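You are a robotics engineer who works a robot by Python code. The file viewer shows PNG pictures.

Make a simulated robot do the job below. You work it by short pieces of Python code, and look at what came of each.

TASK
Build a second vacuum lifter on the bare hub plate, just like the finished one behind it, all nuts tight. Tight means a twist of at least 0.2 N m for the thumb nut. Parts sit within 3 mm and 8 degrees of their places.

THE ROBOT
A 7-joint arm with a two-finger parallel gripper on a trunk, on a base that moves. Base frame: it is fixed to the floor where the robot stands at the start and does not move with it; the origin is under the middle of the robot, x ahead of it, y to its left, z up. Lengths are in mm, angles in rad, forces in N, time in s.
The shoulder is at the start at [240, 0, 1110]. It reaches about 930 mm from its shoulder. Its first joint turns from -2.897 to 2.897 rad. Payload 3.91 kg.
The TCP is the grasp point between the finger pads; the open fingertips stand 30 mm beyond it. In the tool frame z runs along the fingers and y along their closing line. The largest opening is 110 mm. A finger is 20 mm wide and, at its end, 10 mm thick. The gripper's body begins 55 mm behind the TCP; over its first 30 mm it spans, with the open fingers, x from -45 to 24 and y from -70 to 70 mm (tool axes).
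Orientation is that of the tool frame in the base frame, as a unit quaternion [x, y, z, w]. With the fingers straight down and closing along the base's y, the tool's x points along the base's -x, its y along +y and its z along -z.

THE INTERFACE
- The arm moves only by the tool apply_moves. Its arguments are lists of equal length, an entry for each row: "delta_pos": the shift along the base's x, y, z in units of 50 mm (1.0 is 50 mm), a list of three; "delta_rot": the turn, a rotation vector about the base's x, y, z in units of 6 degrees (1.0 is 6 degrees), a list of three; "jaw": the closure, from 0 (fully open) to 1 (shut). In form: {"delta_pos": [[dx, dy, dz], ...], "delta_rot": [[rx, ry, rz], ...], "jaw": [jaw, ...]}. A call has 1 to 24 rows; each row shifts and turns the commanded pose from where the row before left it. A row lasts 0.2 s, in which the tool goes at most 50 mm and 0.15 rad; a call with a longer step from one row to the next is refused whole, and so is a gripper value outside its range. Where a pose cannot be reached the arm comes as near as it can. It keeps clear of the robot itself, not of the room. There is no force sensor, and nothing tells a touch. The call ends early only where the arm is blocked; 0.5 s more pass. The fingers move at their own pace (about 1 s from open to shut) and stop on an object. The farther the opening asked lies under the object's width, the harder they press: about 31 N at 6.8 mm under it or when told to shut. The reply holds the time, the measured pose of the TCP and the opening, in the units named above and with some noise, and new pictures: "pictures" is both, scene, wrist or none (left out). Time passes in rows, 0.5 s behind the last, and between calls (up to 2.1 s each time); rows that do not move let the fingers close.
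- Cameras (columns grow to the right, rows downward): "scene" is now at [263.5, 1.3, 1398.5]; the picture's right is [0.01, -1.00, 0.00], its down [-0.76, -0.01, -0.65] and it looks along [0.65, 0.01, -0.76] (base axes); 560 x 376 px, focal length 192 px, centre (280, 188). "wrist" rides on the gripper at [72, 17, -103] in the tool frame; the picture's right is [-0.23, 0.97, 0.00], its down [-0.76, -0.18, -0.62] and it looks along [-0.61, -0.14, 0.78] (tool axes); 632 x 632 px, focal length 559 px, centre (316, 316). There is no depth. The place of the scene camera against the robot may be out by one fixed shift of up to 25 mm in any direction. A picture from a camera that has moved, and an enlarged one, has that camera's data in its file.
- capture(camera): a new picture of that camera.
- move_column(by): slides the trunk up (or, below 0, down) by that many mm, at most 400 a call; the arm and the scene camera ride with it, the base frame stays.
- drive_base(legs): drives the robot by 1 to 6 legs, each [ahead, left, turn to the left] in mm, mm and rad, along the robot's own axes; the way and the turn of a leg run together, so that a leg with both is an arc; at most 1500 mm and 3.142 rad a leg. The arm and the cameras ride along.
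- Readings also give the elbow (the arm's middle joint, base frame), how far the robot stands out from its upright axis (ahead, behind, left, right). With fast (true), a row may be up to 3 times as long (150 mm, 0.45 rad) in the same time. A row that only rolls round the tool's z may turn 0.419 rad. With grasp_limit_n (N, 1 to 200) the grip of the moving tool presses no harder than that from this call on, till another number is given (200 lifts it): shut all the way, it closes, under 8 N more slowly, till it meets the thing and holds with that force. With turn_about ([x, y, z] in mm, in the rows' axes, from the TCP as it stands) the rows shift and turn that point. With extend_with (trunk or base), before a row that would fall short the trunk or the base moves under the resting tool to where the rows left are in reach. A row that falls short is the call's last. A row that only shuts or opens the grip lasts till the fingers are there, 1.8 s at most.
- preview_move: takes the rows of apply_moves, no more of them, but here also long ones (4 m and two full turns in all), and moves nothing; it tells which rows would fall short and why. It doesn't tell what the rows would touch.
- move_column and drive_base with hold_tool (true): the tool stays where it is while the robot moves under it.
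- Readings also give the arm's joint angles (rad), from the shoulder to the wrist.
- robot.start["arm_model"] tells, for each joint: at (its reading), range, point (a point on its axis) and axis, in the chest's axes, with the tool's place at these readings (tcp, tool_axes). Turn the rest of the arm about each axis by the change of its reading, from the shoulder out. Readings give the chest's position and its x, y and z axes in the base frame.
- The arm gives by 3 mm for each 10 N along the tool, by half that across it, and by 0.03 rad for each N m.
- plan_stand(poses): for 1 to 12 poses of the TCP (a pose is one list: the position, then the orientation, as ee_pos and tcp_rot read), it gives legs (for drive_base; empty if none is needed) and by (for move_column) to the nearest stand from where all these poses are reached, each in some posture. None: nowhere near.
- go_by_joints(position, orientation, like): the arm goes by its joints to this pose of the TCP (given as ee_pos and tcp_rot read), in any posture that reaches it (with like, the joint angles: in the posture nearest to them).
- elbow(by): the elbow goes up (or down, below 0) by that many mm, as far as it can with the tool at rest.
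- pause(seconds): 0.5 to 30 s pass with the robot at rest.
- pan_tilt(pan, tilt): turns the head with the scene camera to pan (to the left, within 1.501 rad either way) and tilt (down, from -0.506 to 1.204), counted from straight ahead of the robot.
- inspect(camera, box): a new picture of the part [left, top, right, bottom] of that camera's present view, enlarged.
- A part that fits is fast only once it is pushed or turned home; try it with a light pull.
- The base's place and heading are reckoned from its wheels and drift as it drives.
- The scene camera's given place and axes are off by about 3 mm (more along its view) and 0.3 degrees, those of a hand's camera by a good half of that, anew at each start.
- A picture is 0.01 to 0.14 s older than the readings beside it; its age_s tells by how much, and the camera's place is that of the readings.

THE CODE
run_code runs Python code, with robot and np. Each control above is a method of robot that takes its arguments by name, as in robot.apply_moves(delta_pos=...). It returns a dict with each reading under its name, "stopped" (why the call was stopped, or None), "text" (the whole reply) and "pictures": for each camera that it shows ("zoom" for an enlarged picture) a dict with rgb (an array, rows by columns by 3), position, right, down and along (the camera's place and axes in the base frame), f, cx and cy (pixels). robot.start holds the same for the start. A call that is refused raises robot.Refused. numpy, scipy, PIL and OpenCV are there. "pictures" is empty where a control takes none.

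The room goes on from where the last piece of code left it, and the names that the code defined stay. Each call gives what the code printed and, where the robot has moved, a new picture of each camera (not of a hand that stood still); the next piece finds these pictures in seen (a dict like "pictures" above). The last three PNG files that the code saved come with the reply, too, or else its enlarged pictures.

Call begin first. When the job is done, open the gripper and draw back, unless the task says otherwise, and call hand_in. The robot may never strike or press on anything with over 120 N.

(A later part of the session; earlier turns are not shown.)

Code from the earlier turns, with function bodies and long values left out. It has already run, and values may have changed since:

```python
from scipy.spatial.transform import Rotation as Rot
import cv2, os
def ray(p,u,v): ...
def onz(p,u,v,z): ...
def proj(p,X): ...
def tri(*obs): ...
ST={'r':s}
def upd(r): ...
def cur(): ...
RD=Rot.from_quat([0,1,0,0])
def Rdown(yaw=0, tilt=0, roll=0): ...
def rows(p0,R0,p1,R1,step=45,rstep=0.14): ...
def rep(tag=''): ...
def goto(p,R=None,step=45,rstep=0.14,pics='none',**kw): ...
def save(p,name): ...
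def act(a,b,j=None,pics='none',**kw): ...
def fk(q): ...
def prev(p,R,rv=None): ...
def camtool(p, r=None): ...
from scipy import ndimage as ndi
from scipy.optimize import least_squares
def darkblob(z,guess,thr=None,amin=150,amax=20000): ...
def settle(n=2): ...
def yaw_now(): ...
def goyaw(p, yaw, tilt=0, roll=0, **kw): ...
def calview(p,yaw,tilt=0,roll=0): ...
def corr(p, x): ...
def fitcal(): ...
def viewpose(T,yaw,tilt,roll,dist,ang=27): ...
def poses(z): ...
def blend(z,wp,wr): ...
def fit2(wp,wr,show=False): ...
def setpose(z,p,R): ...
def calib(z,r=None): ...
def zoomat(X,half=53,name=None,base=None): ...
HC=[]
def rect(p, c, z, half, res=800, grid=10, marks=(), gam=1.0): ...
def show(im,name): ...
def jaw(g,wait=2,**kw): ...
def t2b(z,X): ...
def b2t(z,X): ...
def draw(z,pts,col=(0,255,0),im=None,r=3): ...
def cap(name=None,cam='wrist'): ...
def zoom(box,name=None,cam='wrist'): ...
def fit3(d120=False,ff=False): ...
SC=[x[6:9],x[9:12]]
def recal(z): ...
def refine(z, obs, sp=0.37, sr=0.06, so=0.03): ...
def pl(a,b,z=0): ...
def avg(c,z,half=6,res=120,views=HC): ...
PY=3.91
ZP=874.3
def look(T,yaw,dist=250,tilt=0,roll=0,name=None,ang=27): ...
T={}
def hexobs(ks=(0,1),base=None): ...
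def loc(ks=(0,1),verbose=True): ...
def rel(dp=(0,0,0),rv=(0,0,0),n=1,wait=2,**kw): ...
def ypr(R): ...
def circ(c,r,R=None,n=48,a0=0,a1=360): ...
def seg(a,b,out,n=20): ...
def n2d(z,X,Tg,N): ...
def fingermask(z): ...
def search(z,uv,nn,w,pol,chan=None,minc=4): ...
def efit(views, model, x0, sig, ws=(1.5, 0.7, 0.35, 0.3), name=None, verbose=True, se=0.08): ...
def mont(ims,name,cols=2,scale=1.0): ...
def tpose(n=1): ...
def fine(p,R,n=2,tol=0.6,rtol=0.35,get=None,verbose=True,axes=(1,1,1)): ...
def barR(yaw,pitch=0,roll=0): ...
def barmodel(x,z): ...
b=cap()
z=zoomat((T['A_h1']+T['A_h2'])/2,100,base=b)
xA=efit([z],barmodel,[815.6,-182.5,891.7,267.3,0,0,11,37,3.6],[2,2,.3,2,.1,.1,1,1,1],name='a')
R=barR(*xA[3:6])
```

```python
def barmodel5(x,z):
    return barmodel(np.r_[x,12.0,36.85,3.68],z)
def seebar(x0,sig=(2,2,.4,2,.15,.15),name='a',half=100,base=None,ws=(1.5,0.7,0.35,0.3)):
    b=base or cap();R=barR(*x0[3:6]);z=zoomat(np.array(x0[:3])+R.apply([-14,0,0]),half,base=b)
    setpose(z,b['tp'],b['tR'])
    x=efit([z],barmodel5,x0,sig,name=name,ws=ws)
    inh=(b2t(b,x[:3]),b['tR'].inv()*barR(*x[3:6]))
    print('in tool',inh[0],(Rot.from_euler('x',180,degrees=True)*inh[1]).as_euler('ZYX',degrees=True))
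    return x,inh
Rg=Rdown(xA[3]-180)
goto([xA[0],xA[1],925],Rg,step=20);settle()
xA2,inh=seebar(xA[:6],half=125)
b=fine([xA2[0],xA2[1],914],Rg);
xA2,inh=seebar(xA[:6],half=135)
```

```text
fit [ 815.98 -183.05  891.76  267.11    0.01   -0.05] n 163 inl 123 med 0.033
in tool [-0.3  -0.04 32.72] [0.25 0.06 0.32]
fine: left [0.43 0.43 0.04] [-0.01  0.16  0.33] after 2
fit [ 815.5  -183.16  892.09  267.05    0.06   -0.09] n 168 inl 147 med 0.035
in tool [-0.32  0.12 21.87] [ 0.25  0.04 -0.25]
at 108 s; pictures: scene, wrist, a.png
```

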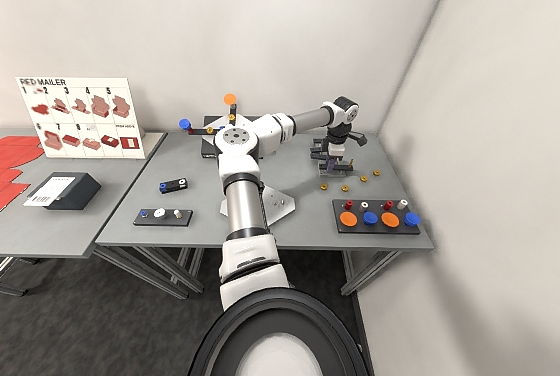

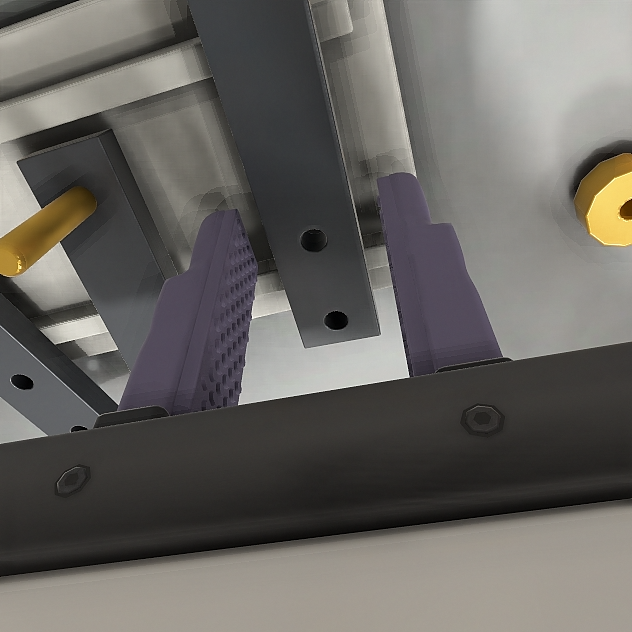

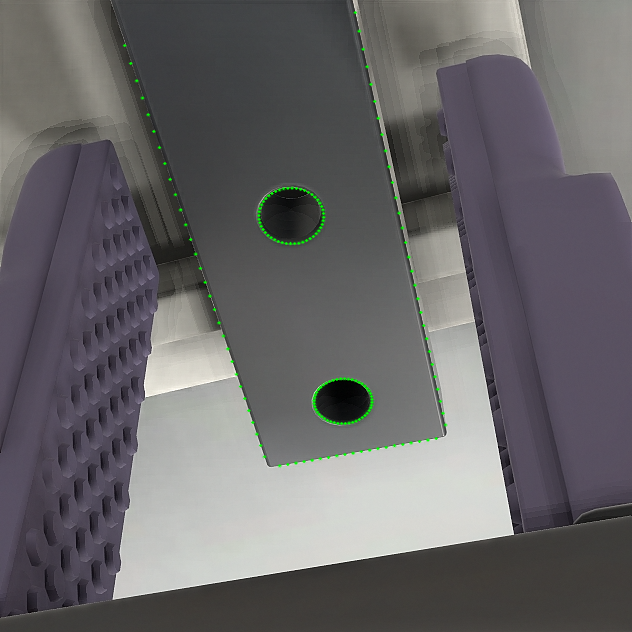

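```python
def inhand_x(b,inh):
    return np.r_[t2b(b,inh[0]),(b['tR']*inh[1]).as_euler('ZYX',degrees=True)]
print(jaw(0,3))
rel((0,0,10),n=2);rel((0,0,50),n=3);rep()
b=cap();x_,inh=seebar(inhand_x(b,inh),sig=(1,1,.5,1,1,.5),half=135,base=b)
```

```text
23.9
 t 111.2 p [ 815.5 -181.8  972.6] ypr [86.76 -0.   -0.16] gap 23.9 q [-0.37  1.74  1.6   1.34  1.4   1.58  0.65] elb [585.9, 98.4, 1168.4]
fit [ 815.54 -181.77  950.86  -92.93    0.29   -0.61] n 138 inl 104 med 0.044
in tool [-0.42  0.14 22.05] [ 0.21  0.25 -0.72]
at 111 s; pictures: scene, wrist, a.png
```

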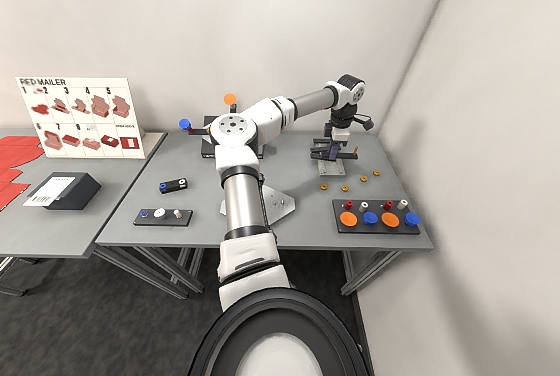

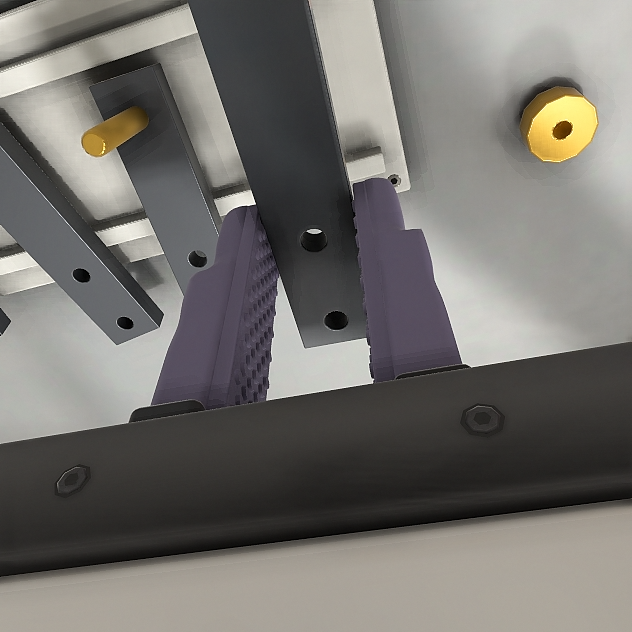

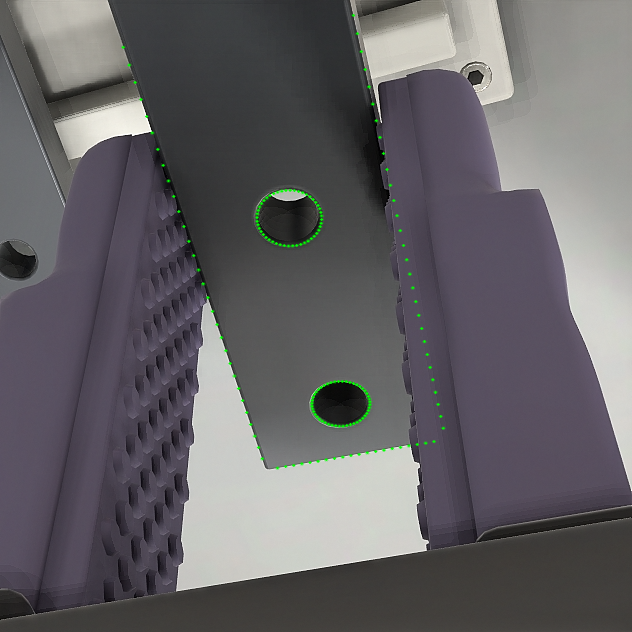

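```python
ST['yaw']=87
def toolfor(c,Rp,inh):
    R=Rp*inh[1].inv();return np.array(c)-R.apply(inh[0]),R
def flat(inh,keep_pitch=True):
    e=(Rot.from_euler('x',180,degrees=True)*inh[1]).as_euler('ZYX',degrees=True)
    return inh[0],Rot.from_euler('x',180,degrees=True)*Rot.from_euler('ZYX',[e[0],e[1]*keep_pitch,0],degrees=True)
inh=flat(inh)
tgt=pl(0,-85,ZP+10);Rt=barR(PY+270)
p,R=toolfor(tgt,Rt,inh);print(p,ypr(R))
goto([815,-182,1000]);goyaw([p[0],p[1],990],ypr(R)[0],step=35)
goto(p+[0,0,30],R,step=25);settle()
b=fine(p+[0,0,27],R,n=3,get=loc)
x_,inh2=seebar(inhand_x(b,inh),sig=(1,1,.5,1,1,.5),half=135,base=b)
print(x_[:3]-tgt)
```

```text
[643.66  -5.92 906.35] [93.7   0.25 -0.  ]
screw 1 rejected (np.float64(38.41024090164351), array([354.42, 324.44]), 936) 2931.340913772623
loc n=0 [645.19  -5.2  936.82] [93.62  0.36  0.19] corr [0. 0. 0. 0. 0. 0.]
screw 1 rejected (np.float64(95.18458980627773), array([233.46, 367.8 ]), 8955) 2950.9003975737737
loc n=0 [643.3   -6.42 933.05] [93.6   0.32  0.27] corr [0. 0. 0. 0. 0. 0.]
fine: left [0.36 0.5  0.29] [ 0.09 -0.26  0.1 ] after 1
fit [643.04  -6.26 911.09 -86.19   0.05  -0.94] n 141 inl 109 med 0.045
in tool [-0.3   0.14 21.97] [ 0.22  0.37 -0.68]
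[-0.46 -0.65 26.79]
at 116 s; pictures: scene, wrist, a.png
```

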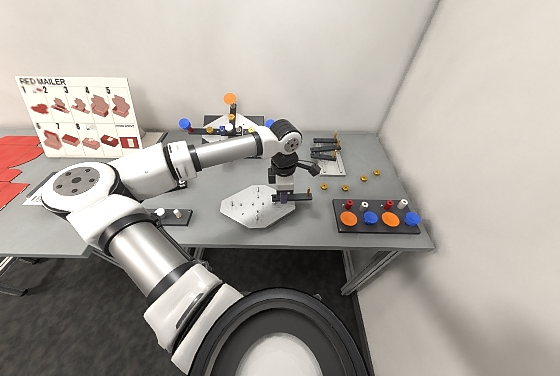

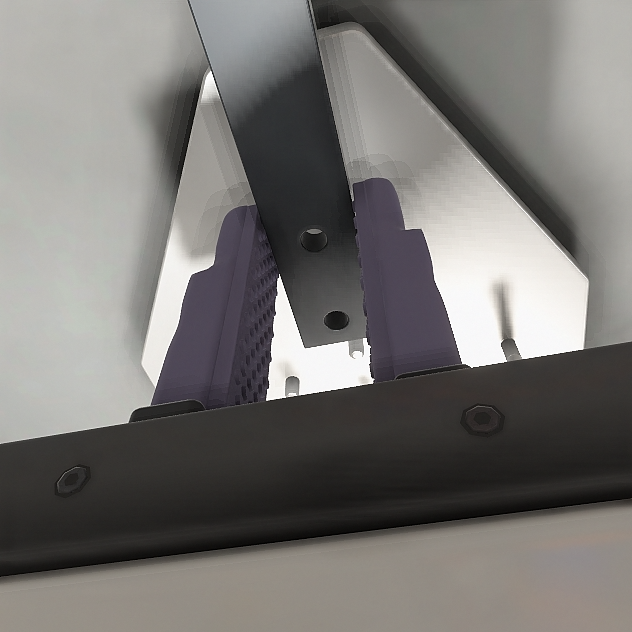

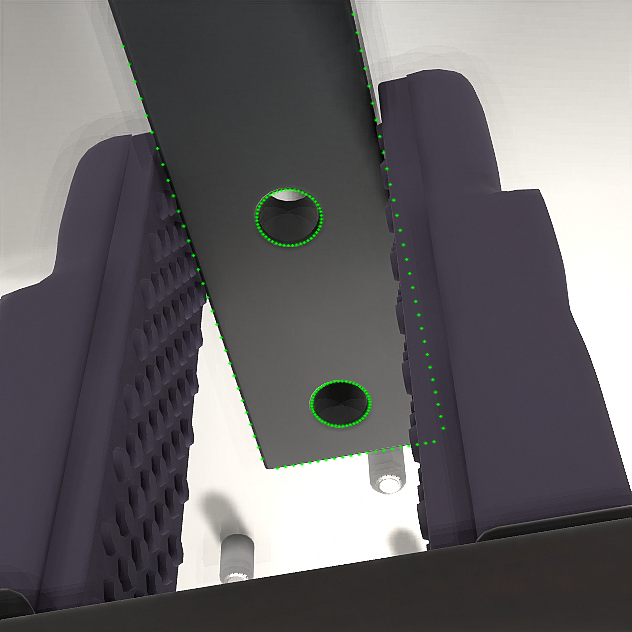

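```python
RP=Rot.from_euler('z',PY,degrees=True)
def outline(o,z,ztop=ZP):
    a1,b1,a2,b2=o[:4]
    V=[(a1,-b1),(a1,b1),(a2,b2),(-a2,b2),(-a1,b1),(-a1,-b1),(-a2,-b2),(a2,-b2)];out=[]
    for i in range(8):
        A=pl(*V[i],ztop);B=pl(*V[(i+1)%8],ztop);d=(B-A)/np.linalg.norm(B-A);n=np.array([d[1],-d[0],0])
        v=z['position']-A
        if v@n>-0.05*v[2]: continue
        out.append((seg(A+4*d,B-4*d,n,int(np.linalg.norm(B-A)/2.5)),0,None))
    return out
def cyl(c,z0,z1,r,z,n=8,top=True,pol=0,chan=None,rt=None):
    # silhouette of an upright cylinder
    v=(z['position']-np.array([c[0],c[1],0]))[:2];D=np.linalg.norm(v);a=np.arctan2(v[1],v[0]);out=[]
    if D>r*1.5:
        h=np.arccos(r/D)
        for sg in (-1,1):
            nn=np.array([np.cos(a+sg*h),np.sin(a+sg*h),0]);q=np.array([c[0],c[1],0])+r*nn
            out.append((seg(q+[0,0,z0],q+[0,0,z1],nn,n),pol,chan))
    if top: out.append((circ(np.array([c[0],c[1],z1 if rt is None else rt[1]]),r if rt is None else rt[0],None,12,np.degrees(a)+125,np.degrees(a)+245),pol,chan))
    return out
o=efit(HC,lambda x,z:outline(x,z,x[4]),[87,24,22,123,ZP],[3,3,3,3,1],ws=(3,1.5,1,0.8),se=0.15)
mont([ST['ims'][i] for i in (0,2,4,6)],'a')
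PINS=[(30,0,883.3),(-30,0,883.3),(0,57,883.3),(0,-57,883.3),(0,17,884.3),(0,-17,884.3),(58,0,897.3),(-58,0,897.3),(0,85,897.3),(0,-85,897.3)]
pp_=efit(HC,lambda x,z:sum([cyl(pl(a,b_),ZP+1,zt-x[1],x[0],z,4,pol=1) for a,b_,zt in PINS],[]),[3,1.2],[1,1],ws=(1,0.8),se=0.15)
```

```text
Traceback (most recent call last):
  File "code34", line 22, in <module>
    o=efit(HC,lambda x,z:outline(x,z,x[4]),[87,24,22,123,ZP],[3,3,3,3,1],ws=(3,1.5,1,0.8),se=0.15)
  File "code29", line 61, in efit
    o=least_squares(res,x,x_scale=np.minimum(sig,1));x=o.x
  File "code29", line 57, in res
    e=((proj(z,X)-m)*nn).sum(1)[ok]/sc/se
        ~~~~~~~~~^~
ValueError: operands could not be broadcast together with shapes (48,2) (47,2)
at 116 s; pictures: none, as the robot has not moved
```

```python
def outline(o,z,ztop=ZP):
    a1,b1,a2,b2=o[:4]
    V=[(a1,-b1),(a1,b1),(a2,b2),(-a2,b2),(-a1,b1),(-a1,-b1),(-a2,-b2),(a2,-b2)];out=[]
    pos=z.get('pos0',z['position'])
    for i in range(8):
        A=pl(*V[i],ztop);B=pl(*V[(i+1)%8],ztop);d=(B-A)/np.linalg.norm(B-A);n=np.array([d[1],-d[0],0])
        v=pos-A
        out.append((seg(A+4*d,B-4*d,n,40 if i%2 else 14),0,None) if v@n<-0.05*v[2] else None)
    return out
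def efit(views,model,x0,sig,ws=(1.5,0.7,0.35,0.3),name=None,verbose=True,se=0.08,cam=None):
    # model(x,z)-> list of ((X,T,N),pol,chan) or None; cam(x,z)-> view with changed pose
    x0=np.array(x0,float);x=x0.copy();sig=np.array(sig,float)
    if cam is None: cam=lambda x,z:z
    for z in views:
        fingermask(z)
        if 'sm' not in z: z['sm']=ndi.gaussian_filter(z['rgb'].astype('f4'),(1,1,0))
    for w in ws:
        data=[]
        for z in views:
            zc=cam(x,z)
            for j,it in enumerate(model(x,z)):
                if it is None: continue
                (X,Tg,N),pol,chan=it
                dep=(X-zc['position'])@zc['along']
                if dep.min()<20: continue
                uv,nn=n2d(zc,X,Tg,N);sc=z['f']/np.mean(dep)
                m,ok=search(zc,np.clip(uv,-3000,3000),nn,max(2,int(round(w*sc))),pol,chan)
                if ok.any(): data.append((z,j,m,nn,ok,sc,X))
        def res(x):
            out=[];cache={}
            for z,j,m,nn,ok,sc,X0 in data:
                if id(z) not in cache: cache[id(z)]=(model(x,z),cam(x,z))
                it=cache[id(z)][0][j];X=X0 if it is None else it[0][0]
                e=((proj(cache[id(z)][1],X)-m)*nn).sum(1)[ok]/sc/se
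                c=max(1.0,w/se/5)
                out.append(np.sign(e)*c*np.sqrt(np.log1p((e/c)**2)))
            return np.concatenate(out+[(x-x0)/sig])
        o=least_squares(res,x,x_scale=np.minimum(sig,1));x=o.x
    e=o.fun[:-len(x)]
    if verbose: print('fit',x,'n',len(e),'inl',int((abs(e)<1).sum()),'med %.3f'%(np.median(abs(e))*se if len(e) else -1))
    ims=[]
    for z in views:
        im=np.ascontiguousarray(z['rgb']).copy();zc=cam(x,z)
        for it in model(x,z):
            if it is None: continue
            for u,v in proj(zc,it[0][0]):
                if abs(u)<5000 and abs(v)<5000: cv2.circle(im,(int((u-.5)*16),int((v-.5)*16)),14,(0,255,0),-1,cv2.LINE_AA,4)
        ims.append(im)
    ST['ims']=ims;ST['inl']=int((abs(e)<1).sum());ST['npts']=len(e)
    if name: mont(ims,name)
    return x
OL=efit(HC,lambda x,z:outline(x,z,x[4]),[87,24,22,123,ZP],[3,3,3,3,1],ws=(3,1.5,1,0.8),se=0.15)
mont([ST['ims'][i] for i in (0,2,4,6)],'a')
PINS=[(30,0,883.3),(-30,0,883.3),(0,57,883.3),(0,-57,883.3),(0,17,884.3),(0,-17,884.3),(58,0,897.3),(-58,0,897.3),(0,85,897.3),(0,-85,897.3)]
pp_=efit(HC,lambda x,z:sum([cyl(pl(a,b_),ZP+1,zt-x[1],x[0],z,4,pol=1) for a,b_,zt in PINS],[]),[3,1.2],[1,1],ws=(1,0.8),se=0.15)
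```

```text
fit [ 87.3   23.74  21.73 124.24 874.89] n 1746 inl 1094 med 0.118
fit [2.97 0.95] n 2336 inl 1607 med 0.096
at 116 s; pictures: a.png
```

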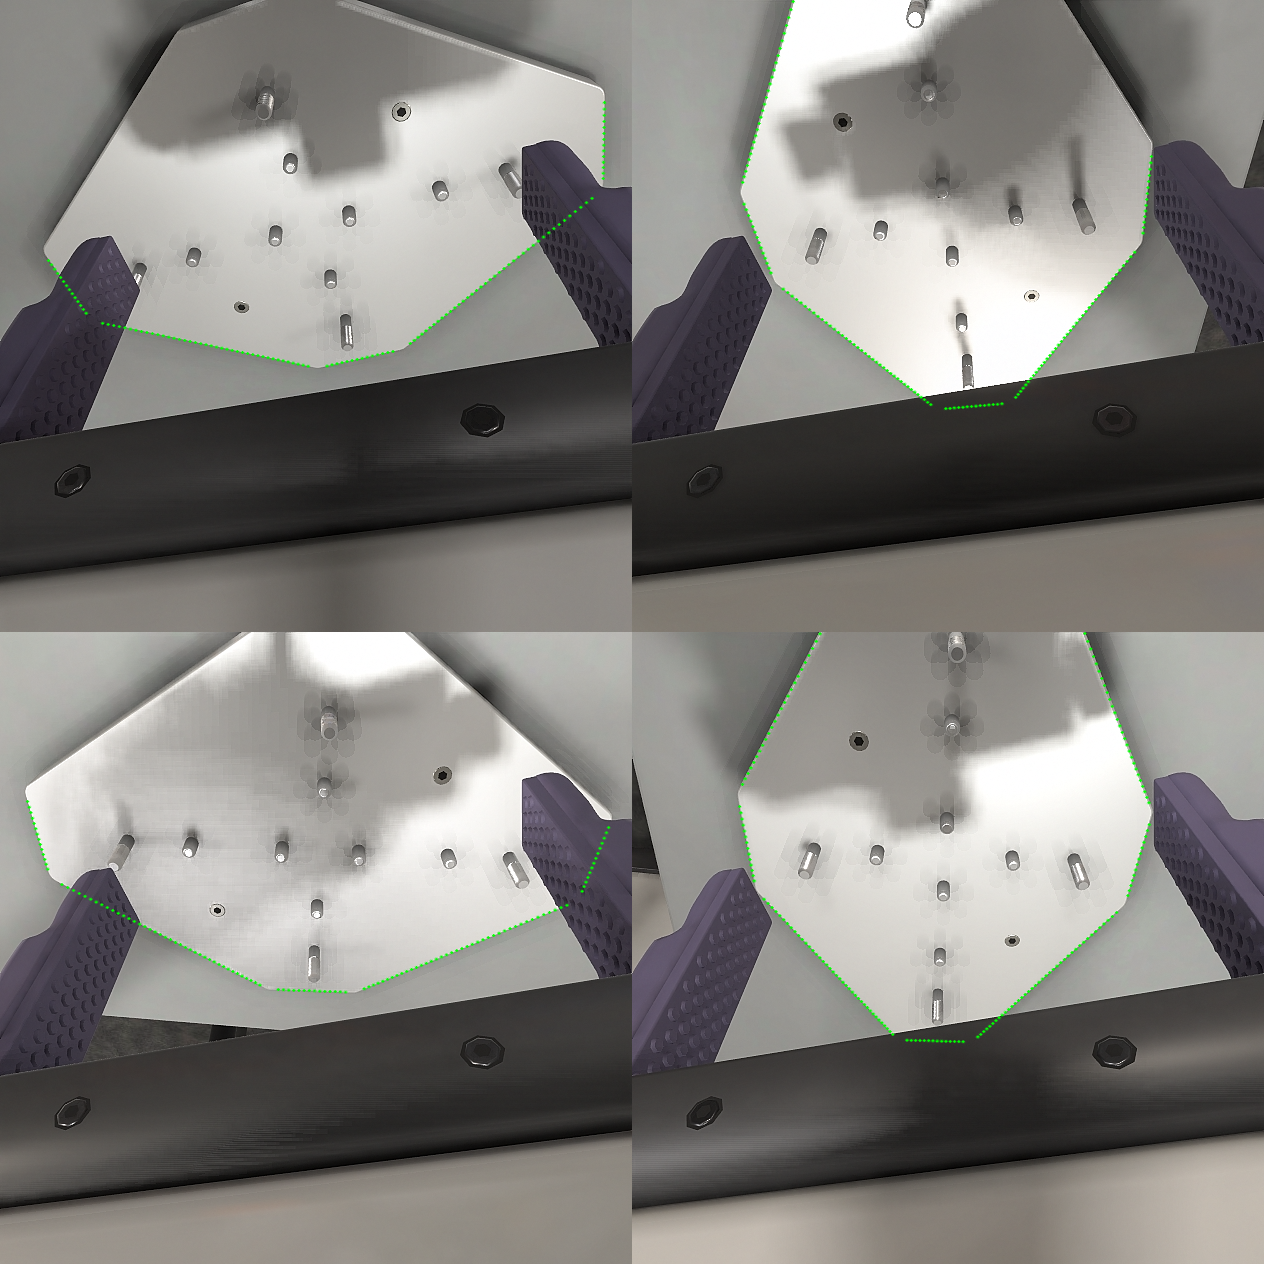

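```python
ST['pins']=list(range(10));ST['extra']=[]
def platemodel(x,z):
    m=outline(OL,z,OL[4])
    for i in ST['pins']:
        a,b_,zt=PINS[i];m+=cyl(pl(a,b_),ZP+1,zt-0.95,2.97,z,6,pol=1)
    for k in range(2):
        if k in ST.get('screws',(0,1)): m.append((circ(SC[k]-[0,0,0.2],3.9,None,16),0,None))
    for f in ST['extra']: m+=f(z)
    return m
def hull(z,X,dil=4):
    m=np.zeros(z['rgb'].shape[:2],'u1');X=np.array(X)
    dep=(X-z['position'])@z['along'];X=X[dep>10]
    cv2.fillConvexPoly(m,cv2.convexHull(np.clip(proj(z,X),-20000,20000).astype('i4')),1)
    return ndi.binary_dilation(m>0,iterations=dil)
def box(lo,hi): return np.array([[x_,y_,z_] for x_ in (lo[0],hi[0]) for y_ in (lo[1],hi[1]) for z_ in (lo[2],hi[2])],float)
ST['held']=[]
def loc2(name='b',boxes=([40,60,400,420],[280,40,630,390]),verbose=True,ws=(2,1,0.5,0.4)):
    b=cap();zs=[zoom(bx) for bx in boxes];p0,R0=b['tp'],b['tR']
    for z in zs:
        fingermask(z)
        for H in ST['held']: z['fm']=z['fm']|hull(z,t2b(z,H))
    cam=lambda x,z:setpose(dict(z),p0+x[:3],Rot.from_rotvec(np.radians(x[3:]))*R0)
    cache={id(z):platemodel(None,z) for z in zs}
    d=efit(zs,lambda x,z:cache[id(z)],np.zeros(6),[.25,.25,.25,.03,.03,.03],ws=ws,se=0.15,cam=cam,name=name,verbose=False)
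    setpose(b,p0+d[:3],Rot.from_rotvec(np.radians(d[3:]))*R0)
    if verbose: print('loc2',b['tp'],ypr(b['tR']),'corr',d,'inl',ST['inl'],'/',ST['npts'])
    return b
ST['held']=[inh[0]+inh[1].apply(box([-37,-12,-10],[90,12,0]))]
b=loc2();print('hole2 err',t2b(b,inh[0])-tgt,'hole1 err',t2b(b,inh[0]+inh[1].apply([-28,0,0]))-pl(0,-57,ZP+10))
```

```text
loc2 [643.72  -5.31 932.76] [93.54  0.29  0.28] corr [ 0.42  1.11 -0.29  0.02  0.02 -0.06] inl 97 / 116
hole2 err [-0.05  0.59 26.42] hole1 err [ 0.03  0.59 26.39]
at 116 s; pictures: b.png
```

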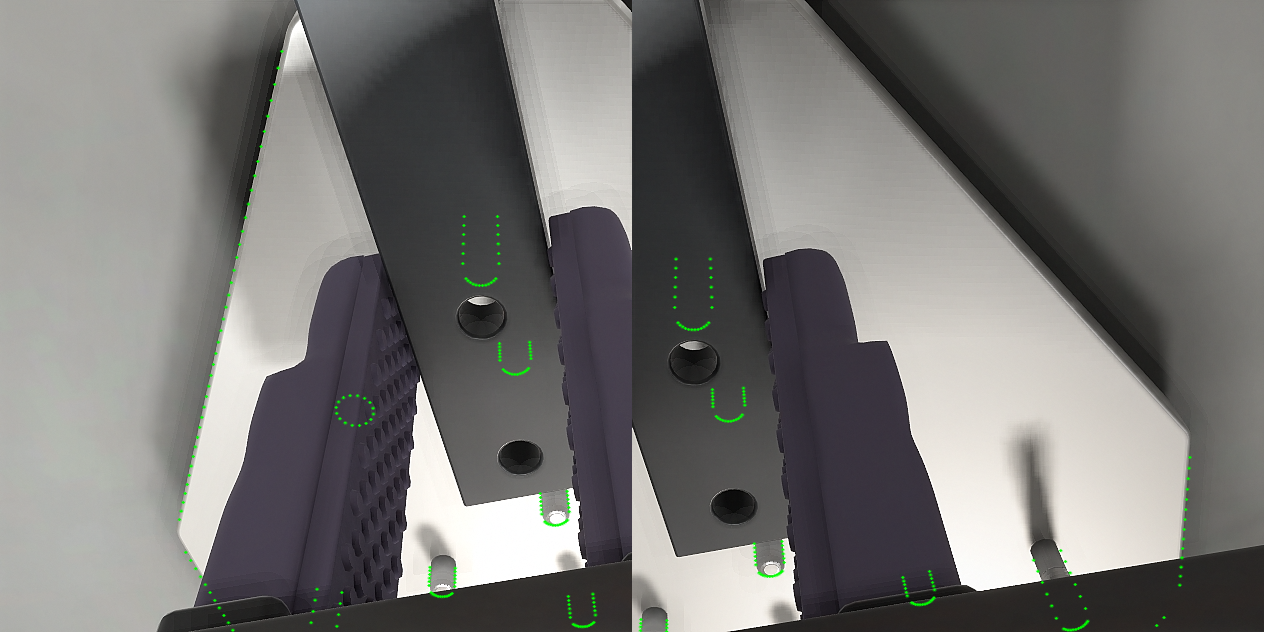

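```python
def barcheck(tgt,Rt,inh,name='a'):
    b=loc2()
    x_,ih=seebar(inhand_x(b,inh),sig=(1,1,.7,1,1.5,.3),half=135,base=b,name=name)
    print('hole2 err',x_[:3]-tgt,'hole1 err',x_[:3]+barR(*x_[3:]).apply([-28,0,0])-(tgt+Rt.apply([-28,0,0])))
    return b,x_,ih
rel((0,-1,0));rel((0,0,-8),n=4);barcheck(tgt,Rt,inh)
rel((0,0,-5),n=3);_=barcheck(tgt,Rt,inh)
```

```text
loc2 [643.71  -5.94 925.65] [93.56  0.21  0.14] corr [-0.2   1.27 -0.8   0.01  0.02 -0.03] inl 52 / 100
fit [643.52  -5.54 903.42 -86.25   0.19  -0.54] n 148 inl 117 med 0.046
in tool [-0.49  0.1  22.23] [ 0.19  0.39 -0.41]
hole2 err [ 0.02  0.07 19.12] hole1 err [ 0.1   0.07 19.21]
loc2 [643.39  -5.56 920.37] [93.59  0.17  0.21] corr [ 0.22  1.21 -0.58  0.01  0.01 -0.04] inl 73 / 87
fit [643.15  -5.36 898.34 -86.16   0.36  -0.58] n 143 inl 110 med 0.055
in tool [-0.27  0.15 22.02] [ 0.25  0.53 -0.37]
hole2 err [-0.36  0.25 14.04] hole1 err [-0.32  0.25 14.22]
at 119 s; pictures: scene, wrist, b.png, a.png
```

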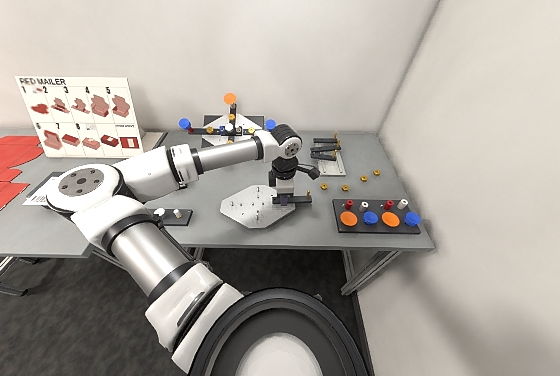

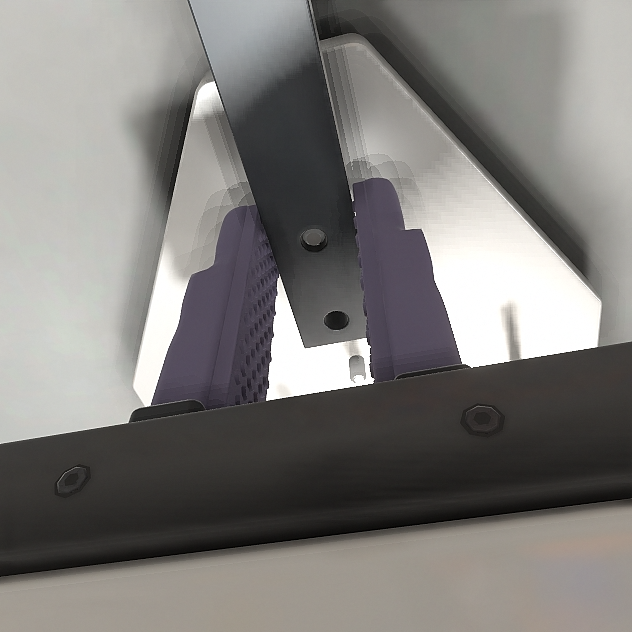

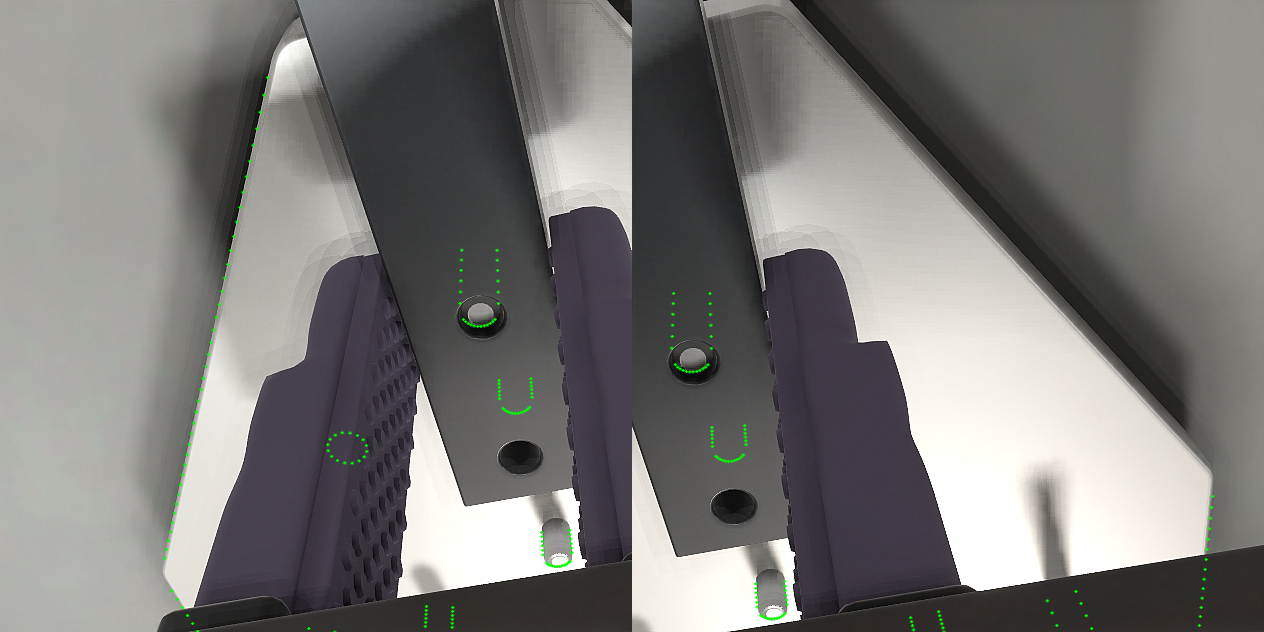

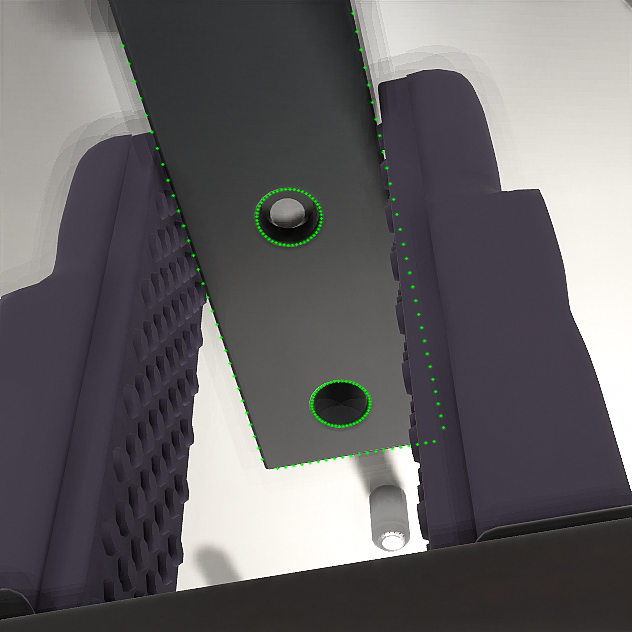

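```python
rel((0,0,-9),n=4);barcheck(tgt,Rt,inh)
rel((0,0,-6),n=3);_=barcheck(tgt,Rt,inh);rep()
```

```text
loc2 [643.23  -5.45 914.78] [93.61  0.17  0.12] corr [ 0.28  1.01  0.26  0.02  0.01 -0.04] inl 58 / 61
fit [643.09  -4.37 892.11 -86.36  -0.4   -0.22] n 124 inl 95 med 0.027
in tool [-1.16  0.03 22.67] [ 0.03 -0.23 -0.1 ]
hole2 err [-0.42  1.24  7.81] hole1 err [-0.29  1.25  7.61]
loc2 [643.16  -5.41 914.85] [93.55  0.18 -0.06] corr [ 0.39  0.93 -0.11  0.01  0.   -0.03] inl 59 / 61
fit [643.08  -4.33 892.22 -86.44  -0.3   -0.03] n 123 inl 95 med 0.023
in tool [-1.15  0.03 22.63] [ 0.01 -0.12 -0.09]
hole2 err [-0.42  1.28  7.92] hole1 err [-0.25  1.29  7.78]
 t 121.5 p [643.3  -6.5 914.7] ypr [93.56  0.16  0.01] gap 23.9 q [-1.06  1.7   1.61  2.15  1.49  1.47  0.42] elb [445.8, 294.7, 1150.2]
at 122 s; pictures: scene, wrist, b.png, a.png
```

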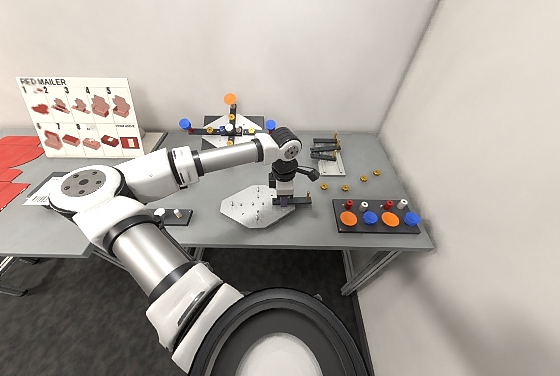

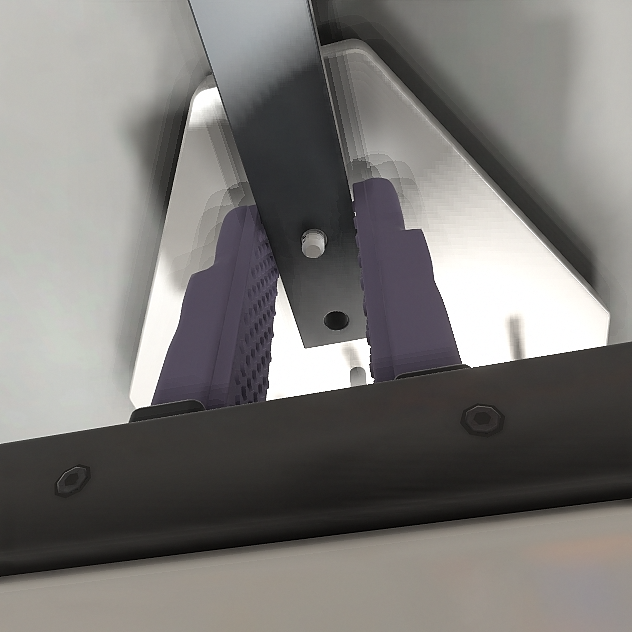

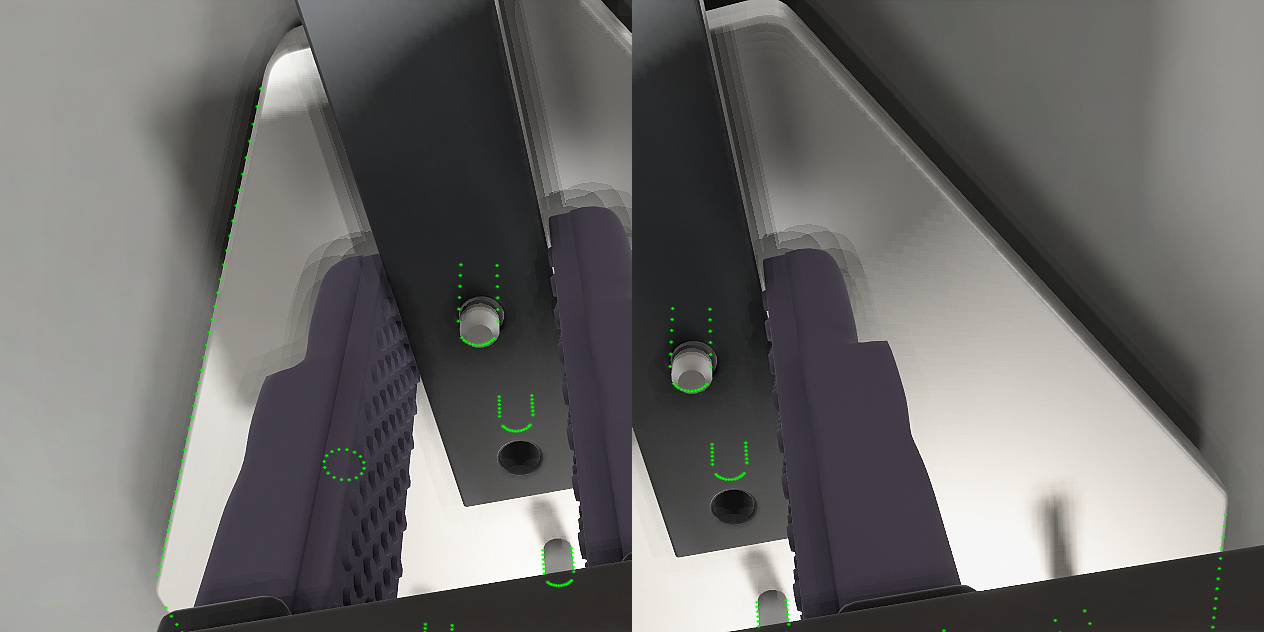

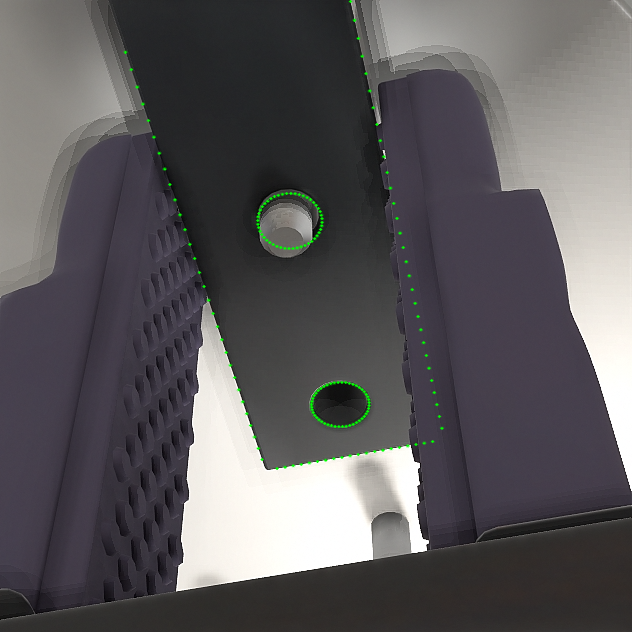

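```python
rel((0,0,7),n=2);b=loc2();rep()
rel((1,0,0));b=loc2();rep()
```

```text
loc2 [643.33  -5.35 914.61] [93.56  0.24  0.19] corr [ 0.05  0.59  0.3   0.01  0.01 -0.02] inl 60 / 62
 t 122.4 p [643.4  -6.4 914.8] ypr [93.65  0.24  0.09] gap 23.9 q [-1.06  1.7   1.61  2.15  1.48  1.47  0.43] elb [445.8, 294.7, 1150.2]
loc2 [643.83  -5.32 914.8 ] [93.55  0.3   0.29] corr [-0.15  1.15  0.18  0.02  0.01 -0.01] inl 60 / 61
 t 123.1 p [643.6  -6.7 914.8] ypr [93.65  0.4   0.26] gap 23.9 q [-1.06  1.7   1.61  2.15  1.48  1.47  0.43] elb [445.8, 294.7, 1150.2]
at 123 s; pictures: scene, wrist, b.png
```

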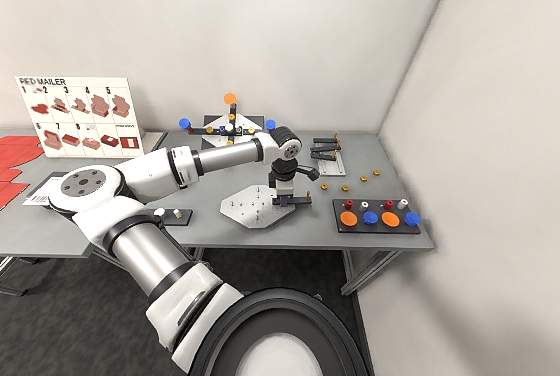

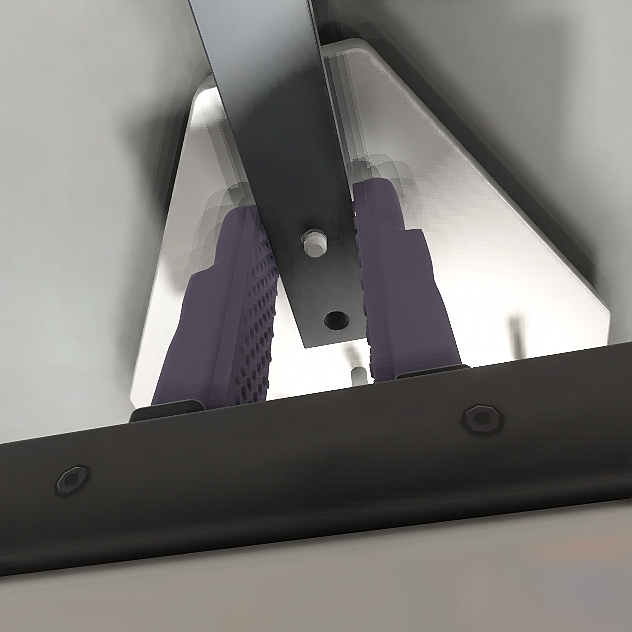

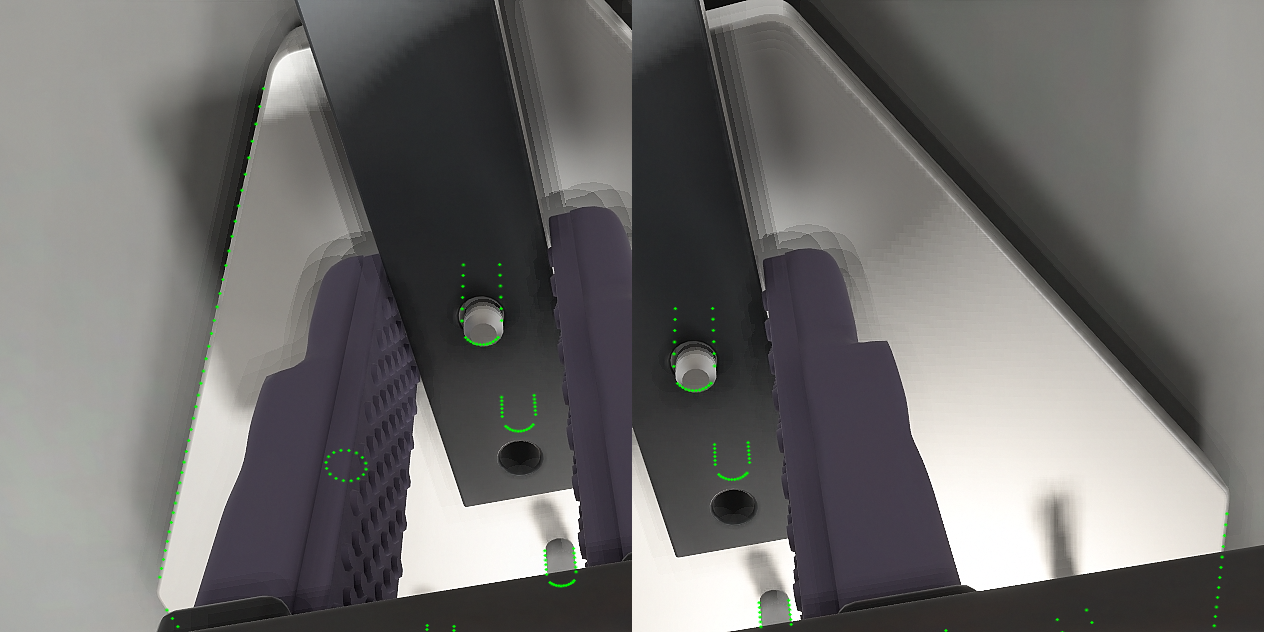

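```python
rel((0,-1,0));b=loc2();rep()
z=zoom([262,190,368,296]);z2=zoom([285,268,391,374]);mont([z,z2],'a')
```

```text
loc2 [644.08  -5.34 914.78] [93.59  0.21  0.35] corr [-0.09  1.07  0.23  0.02  0.01 -0.01] inl 59 / 61
 t 123.8 p [643.9  -6.7 914.8] ypr [93.65  0.24  0.25] gap 23.9 q [-1.06  1.7   1.61  2.15  1.48  1.47  0.43] elb [444.4, 293.2, 1151.6]
at 124 s; pictures: scene, wrist, b.png, a.png
```

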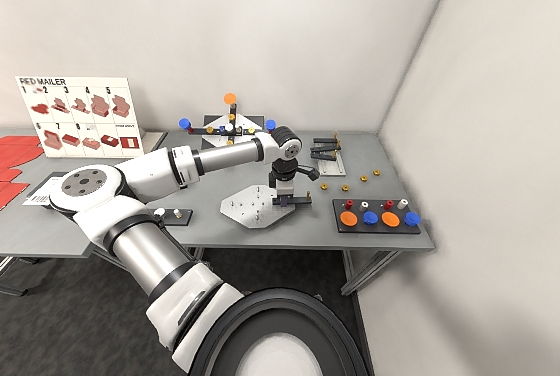

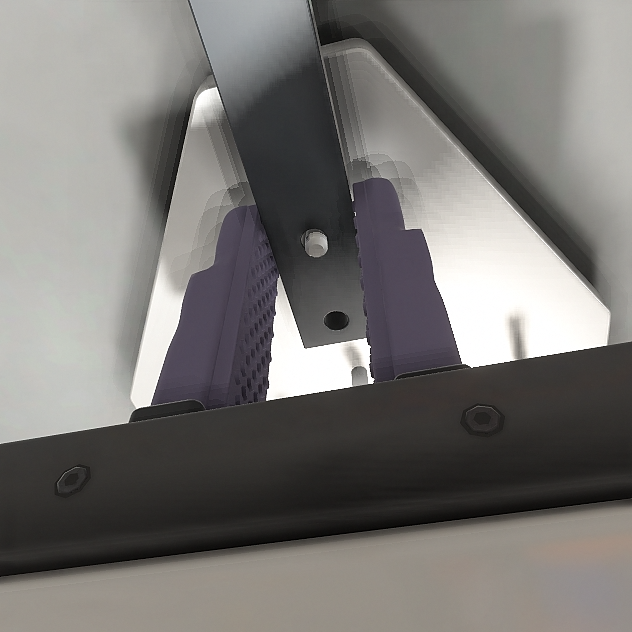

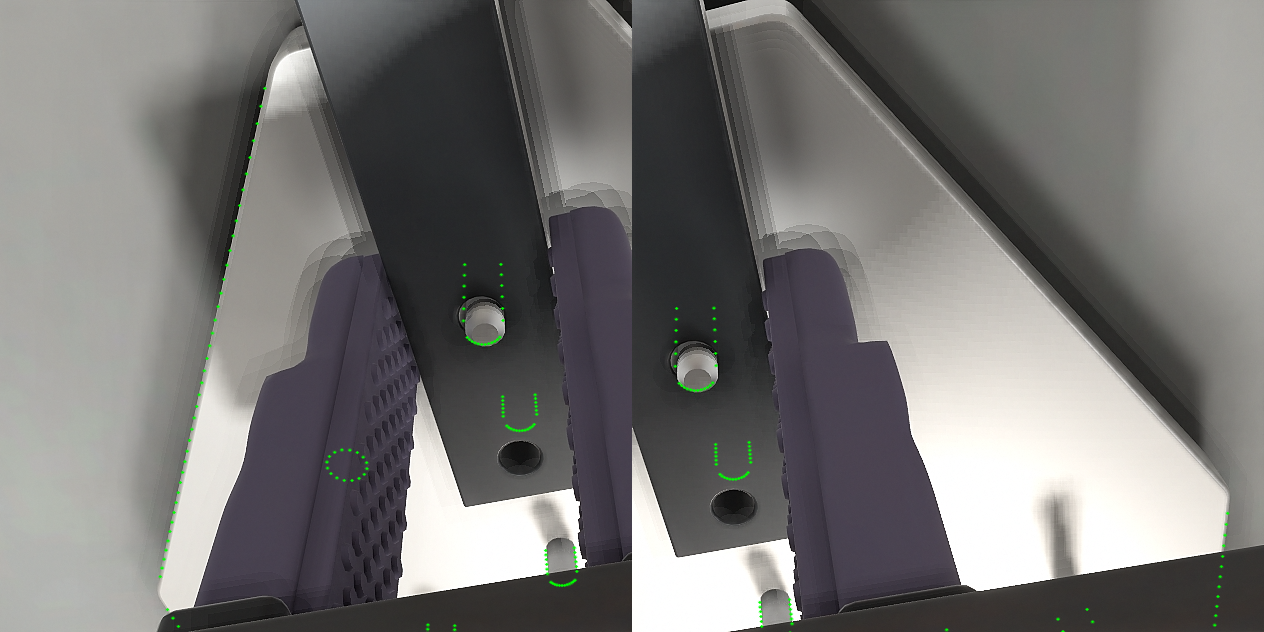

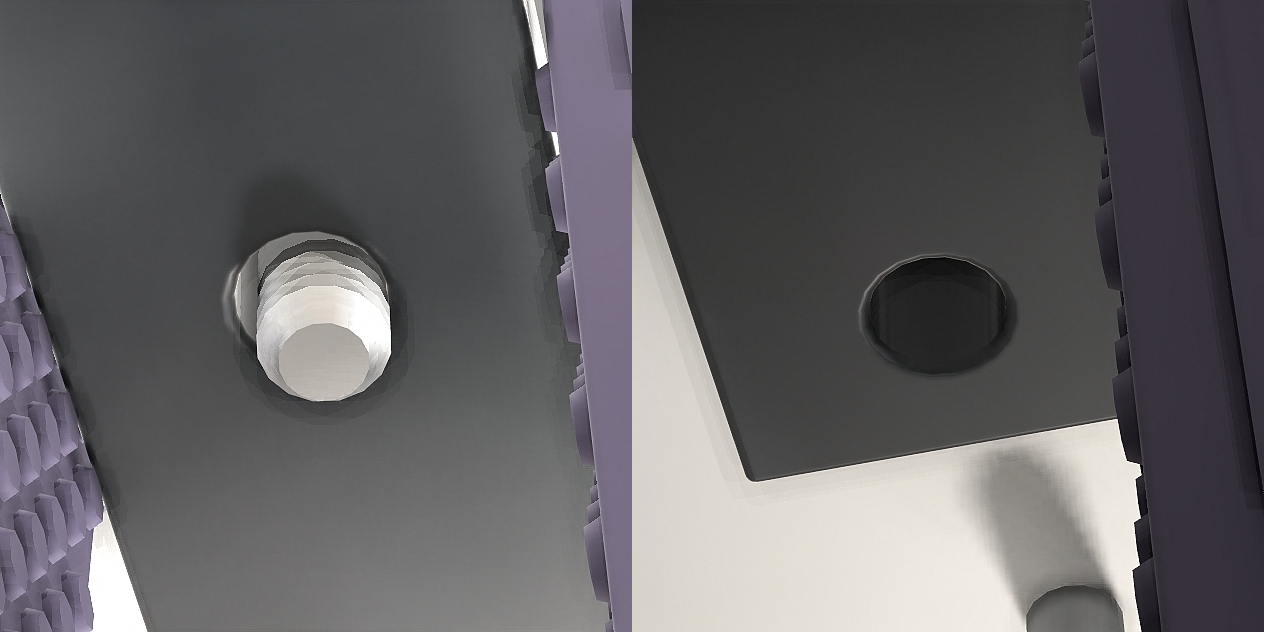

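```python
cur_off=np.array([0,0.])
for off in [(-1,-1),(-1,-2),(-2,0),(-1,2),(0,3),(0,1)]:
    d=np.array(off)-cur_off;cur_off=np.array(off,float)
    rel((d[0],d[1],0));b=loc2(verbose=False);print(off,b['tp'],ypr(b['tR']),ST['r']['ee_pos'])
    if b['tp'][2]<913.6: break
```

```text
(-1, -1) [643.95  -5.52 914.77] [93.61 -0.    0.09] [643.7, -6.8, 914.7]
(-1, -2) [643.94  -5.54 914.96] [93.64 -0.23  0.09] [643.7, -7.0, 914.7]
(-2, 0) [643.86  -5.45 914.74] [93.63 -0.03 -0.01] [643.6, -6.9, 914.7]
(-1, 2) [643.83  -5.33 914.8 ] [93.53  0.25  0.23] [643.6, -6.7, 914.8]
(0, 3) [644.14  -4.21 913.13] [93.66  0.35  0.4 ] [642.8, -4.3, 912.8]
at 128 s; pictures: scene, wrist, b.png
```

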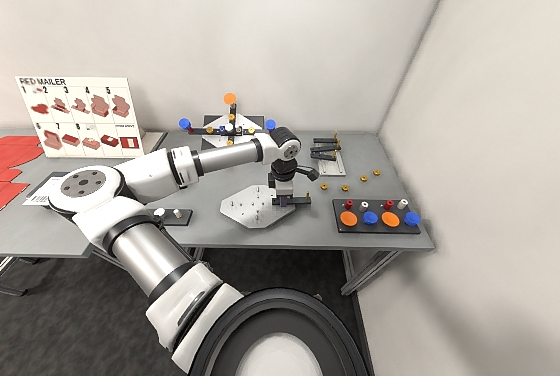

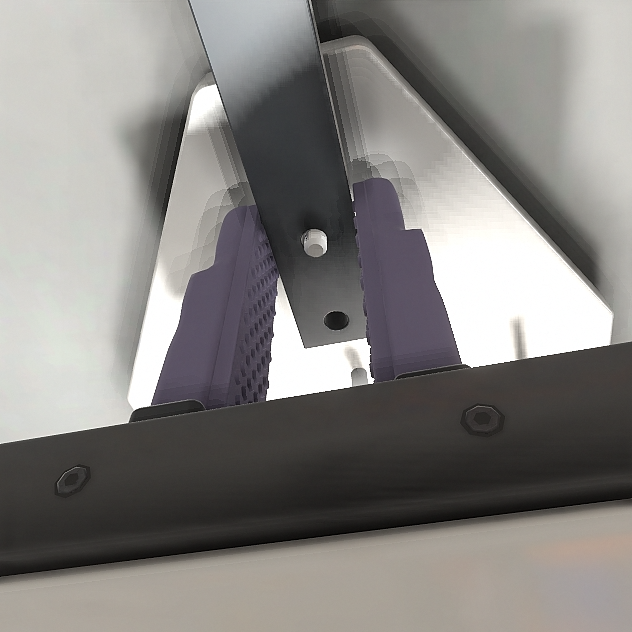

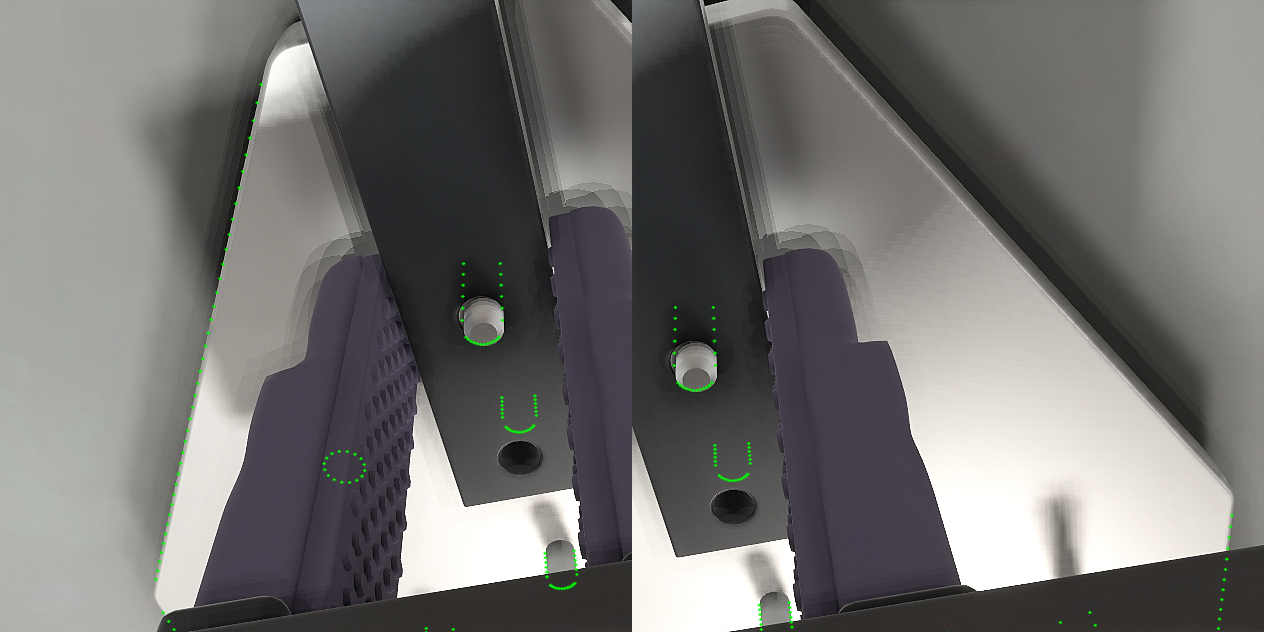

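```python
def blendp(tag=''):
    b=cap();print(tag,'blend',b['tp'],ypr(b['tR']),'gap',b['gap']);return b
rel((0,0,-2),n=2);blendp()
rel((0,-1,-2),n=2);blendp()
rel((0,0,-2),n=2);blendp()
rel((0,0,-2),n=2);blendp()
rel((0,0,-2),n=2);blendp()
z=zoom([262,190,368,296]);z2=zoom([285,268,391,374]);mont([z,z2],'a')
```

```text
blend [644.16  -5.25 911.8 ] [93.7   0.32  0.42] gap 23.9
 blend [643.91  -5.68 909.94] [93.73  0.29  0.48] gap 23.9
 blend [643.64  -5.61 907.27] [93.71  0.28  0.42] gap 23.9
 blend [643.73  -6.06 906.12] [93.67  0.24  0.35] gap 23.9
 blend [643.55  -6.27 905.95] [93.67  0.21  0.27] gap 23.9
at 132 s; pictures: scene, wrist, a.png
```

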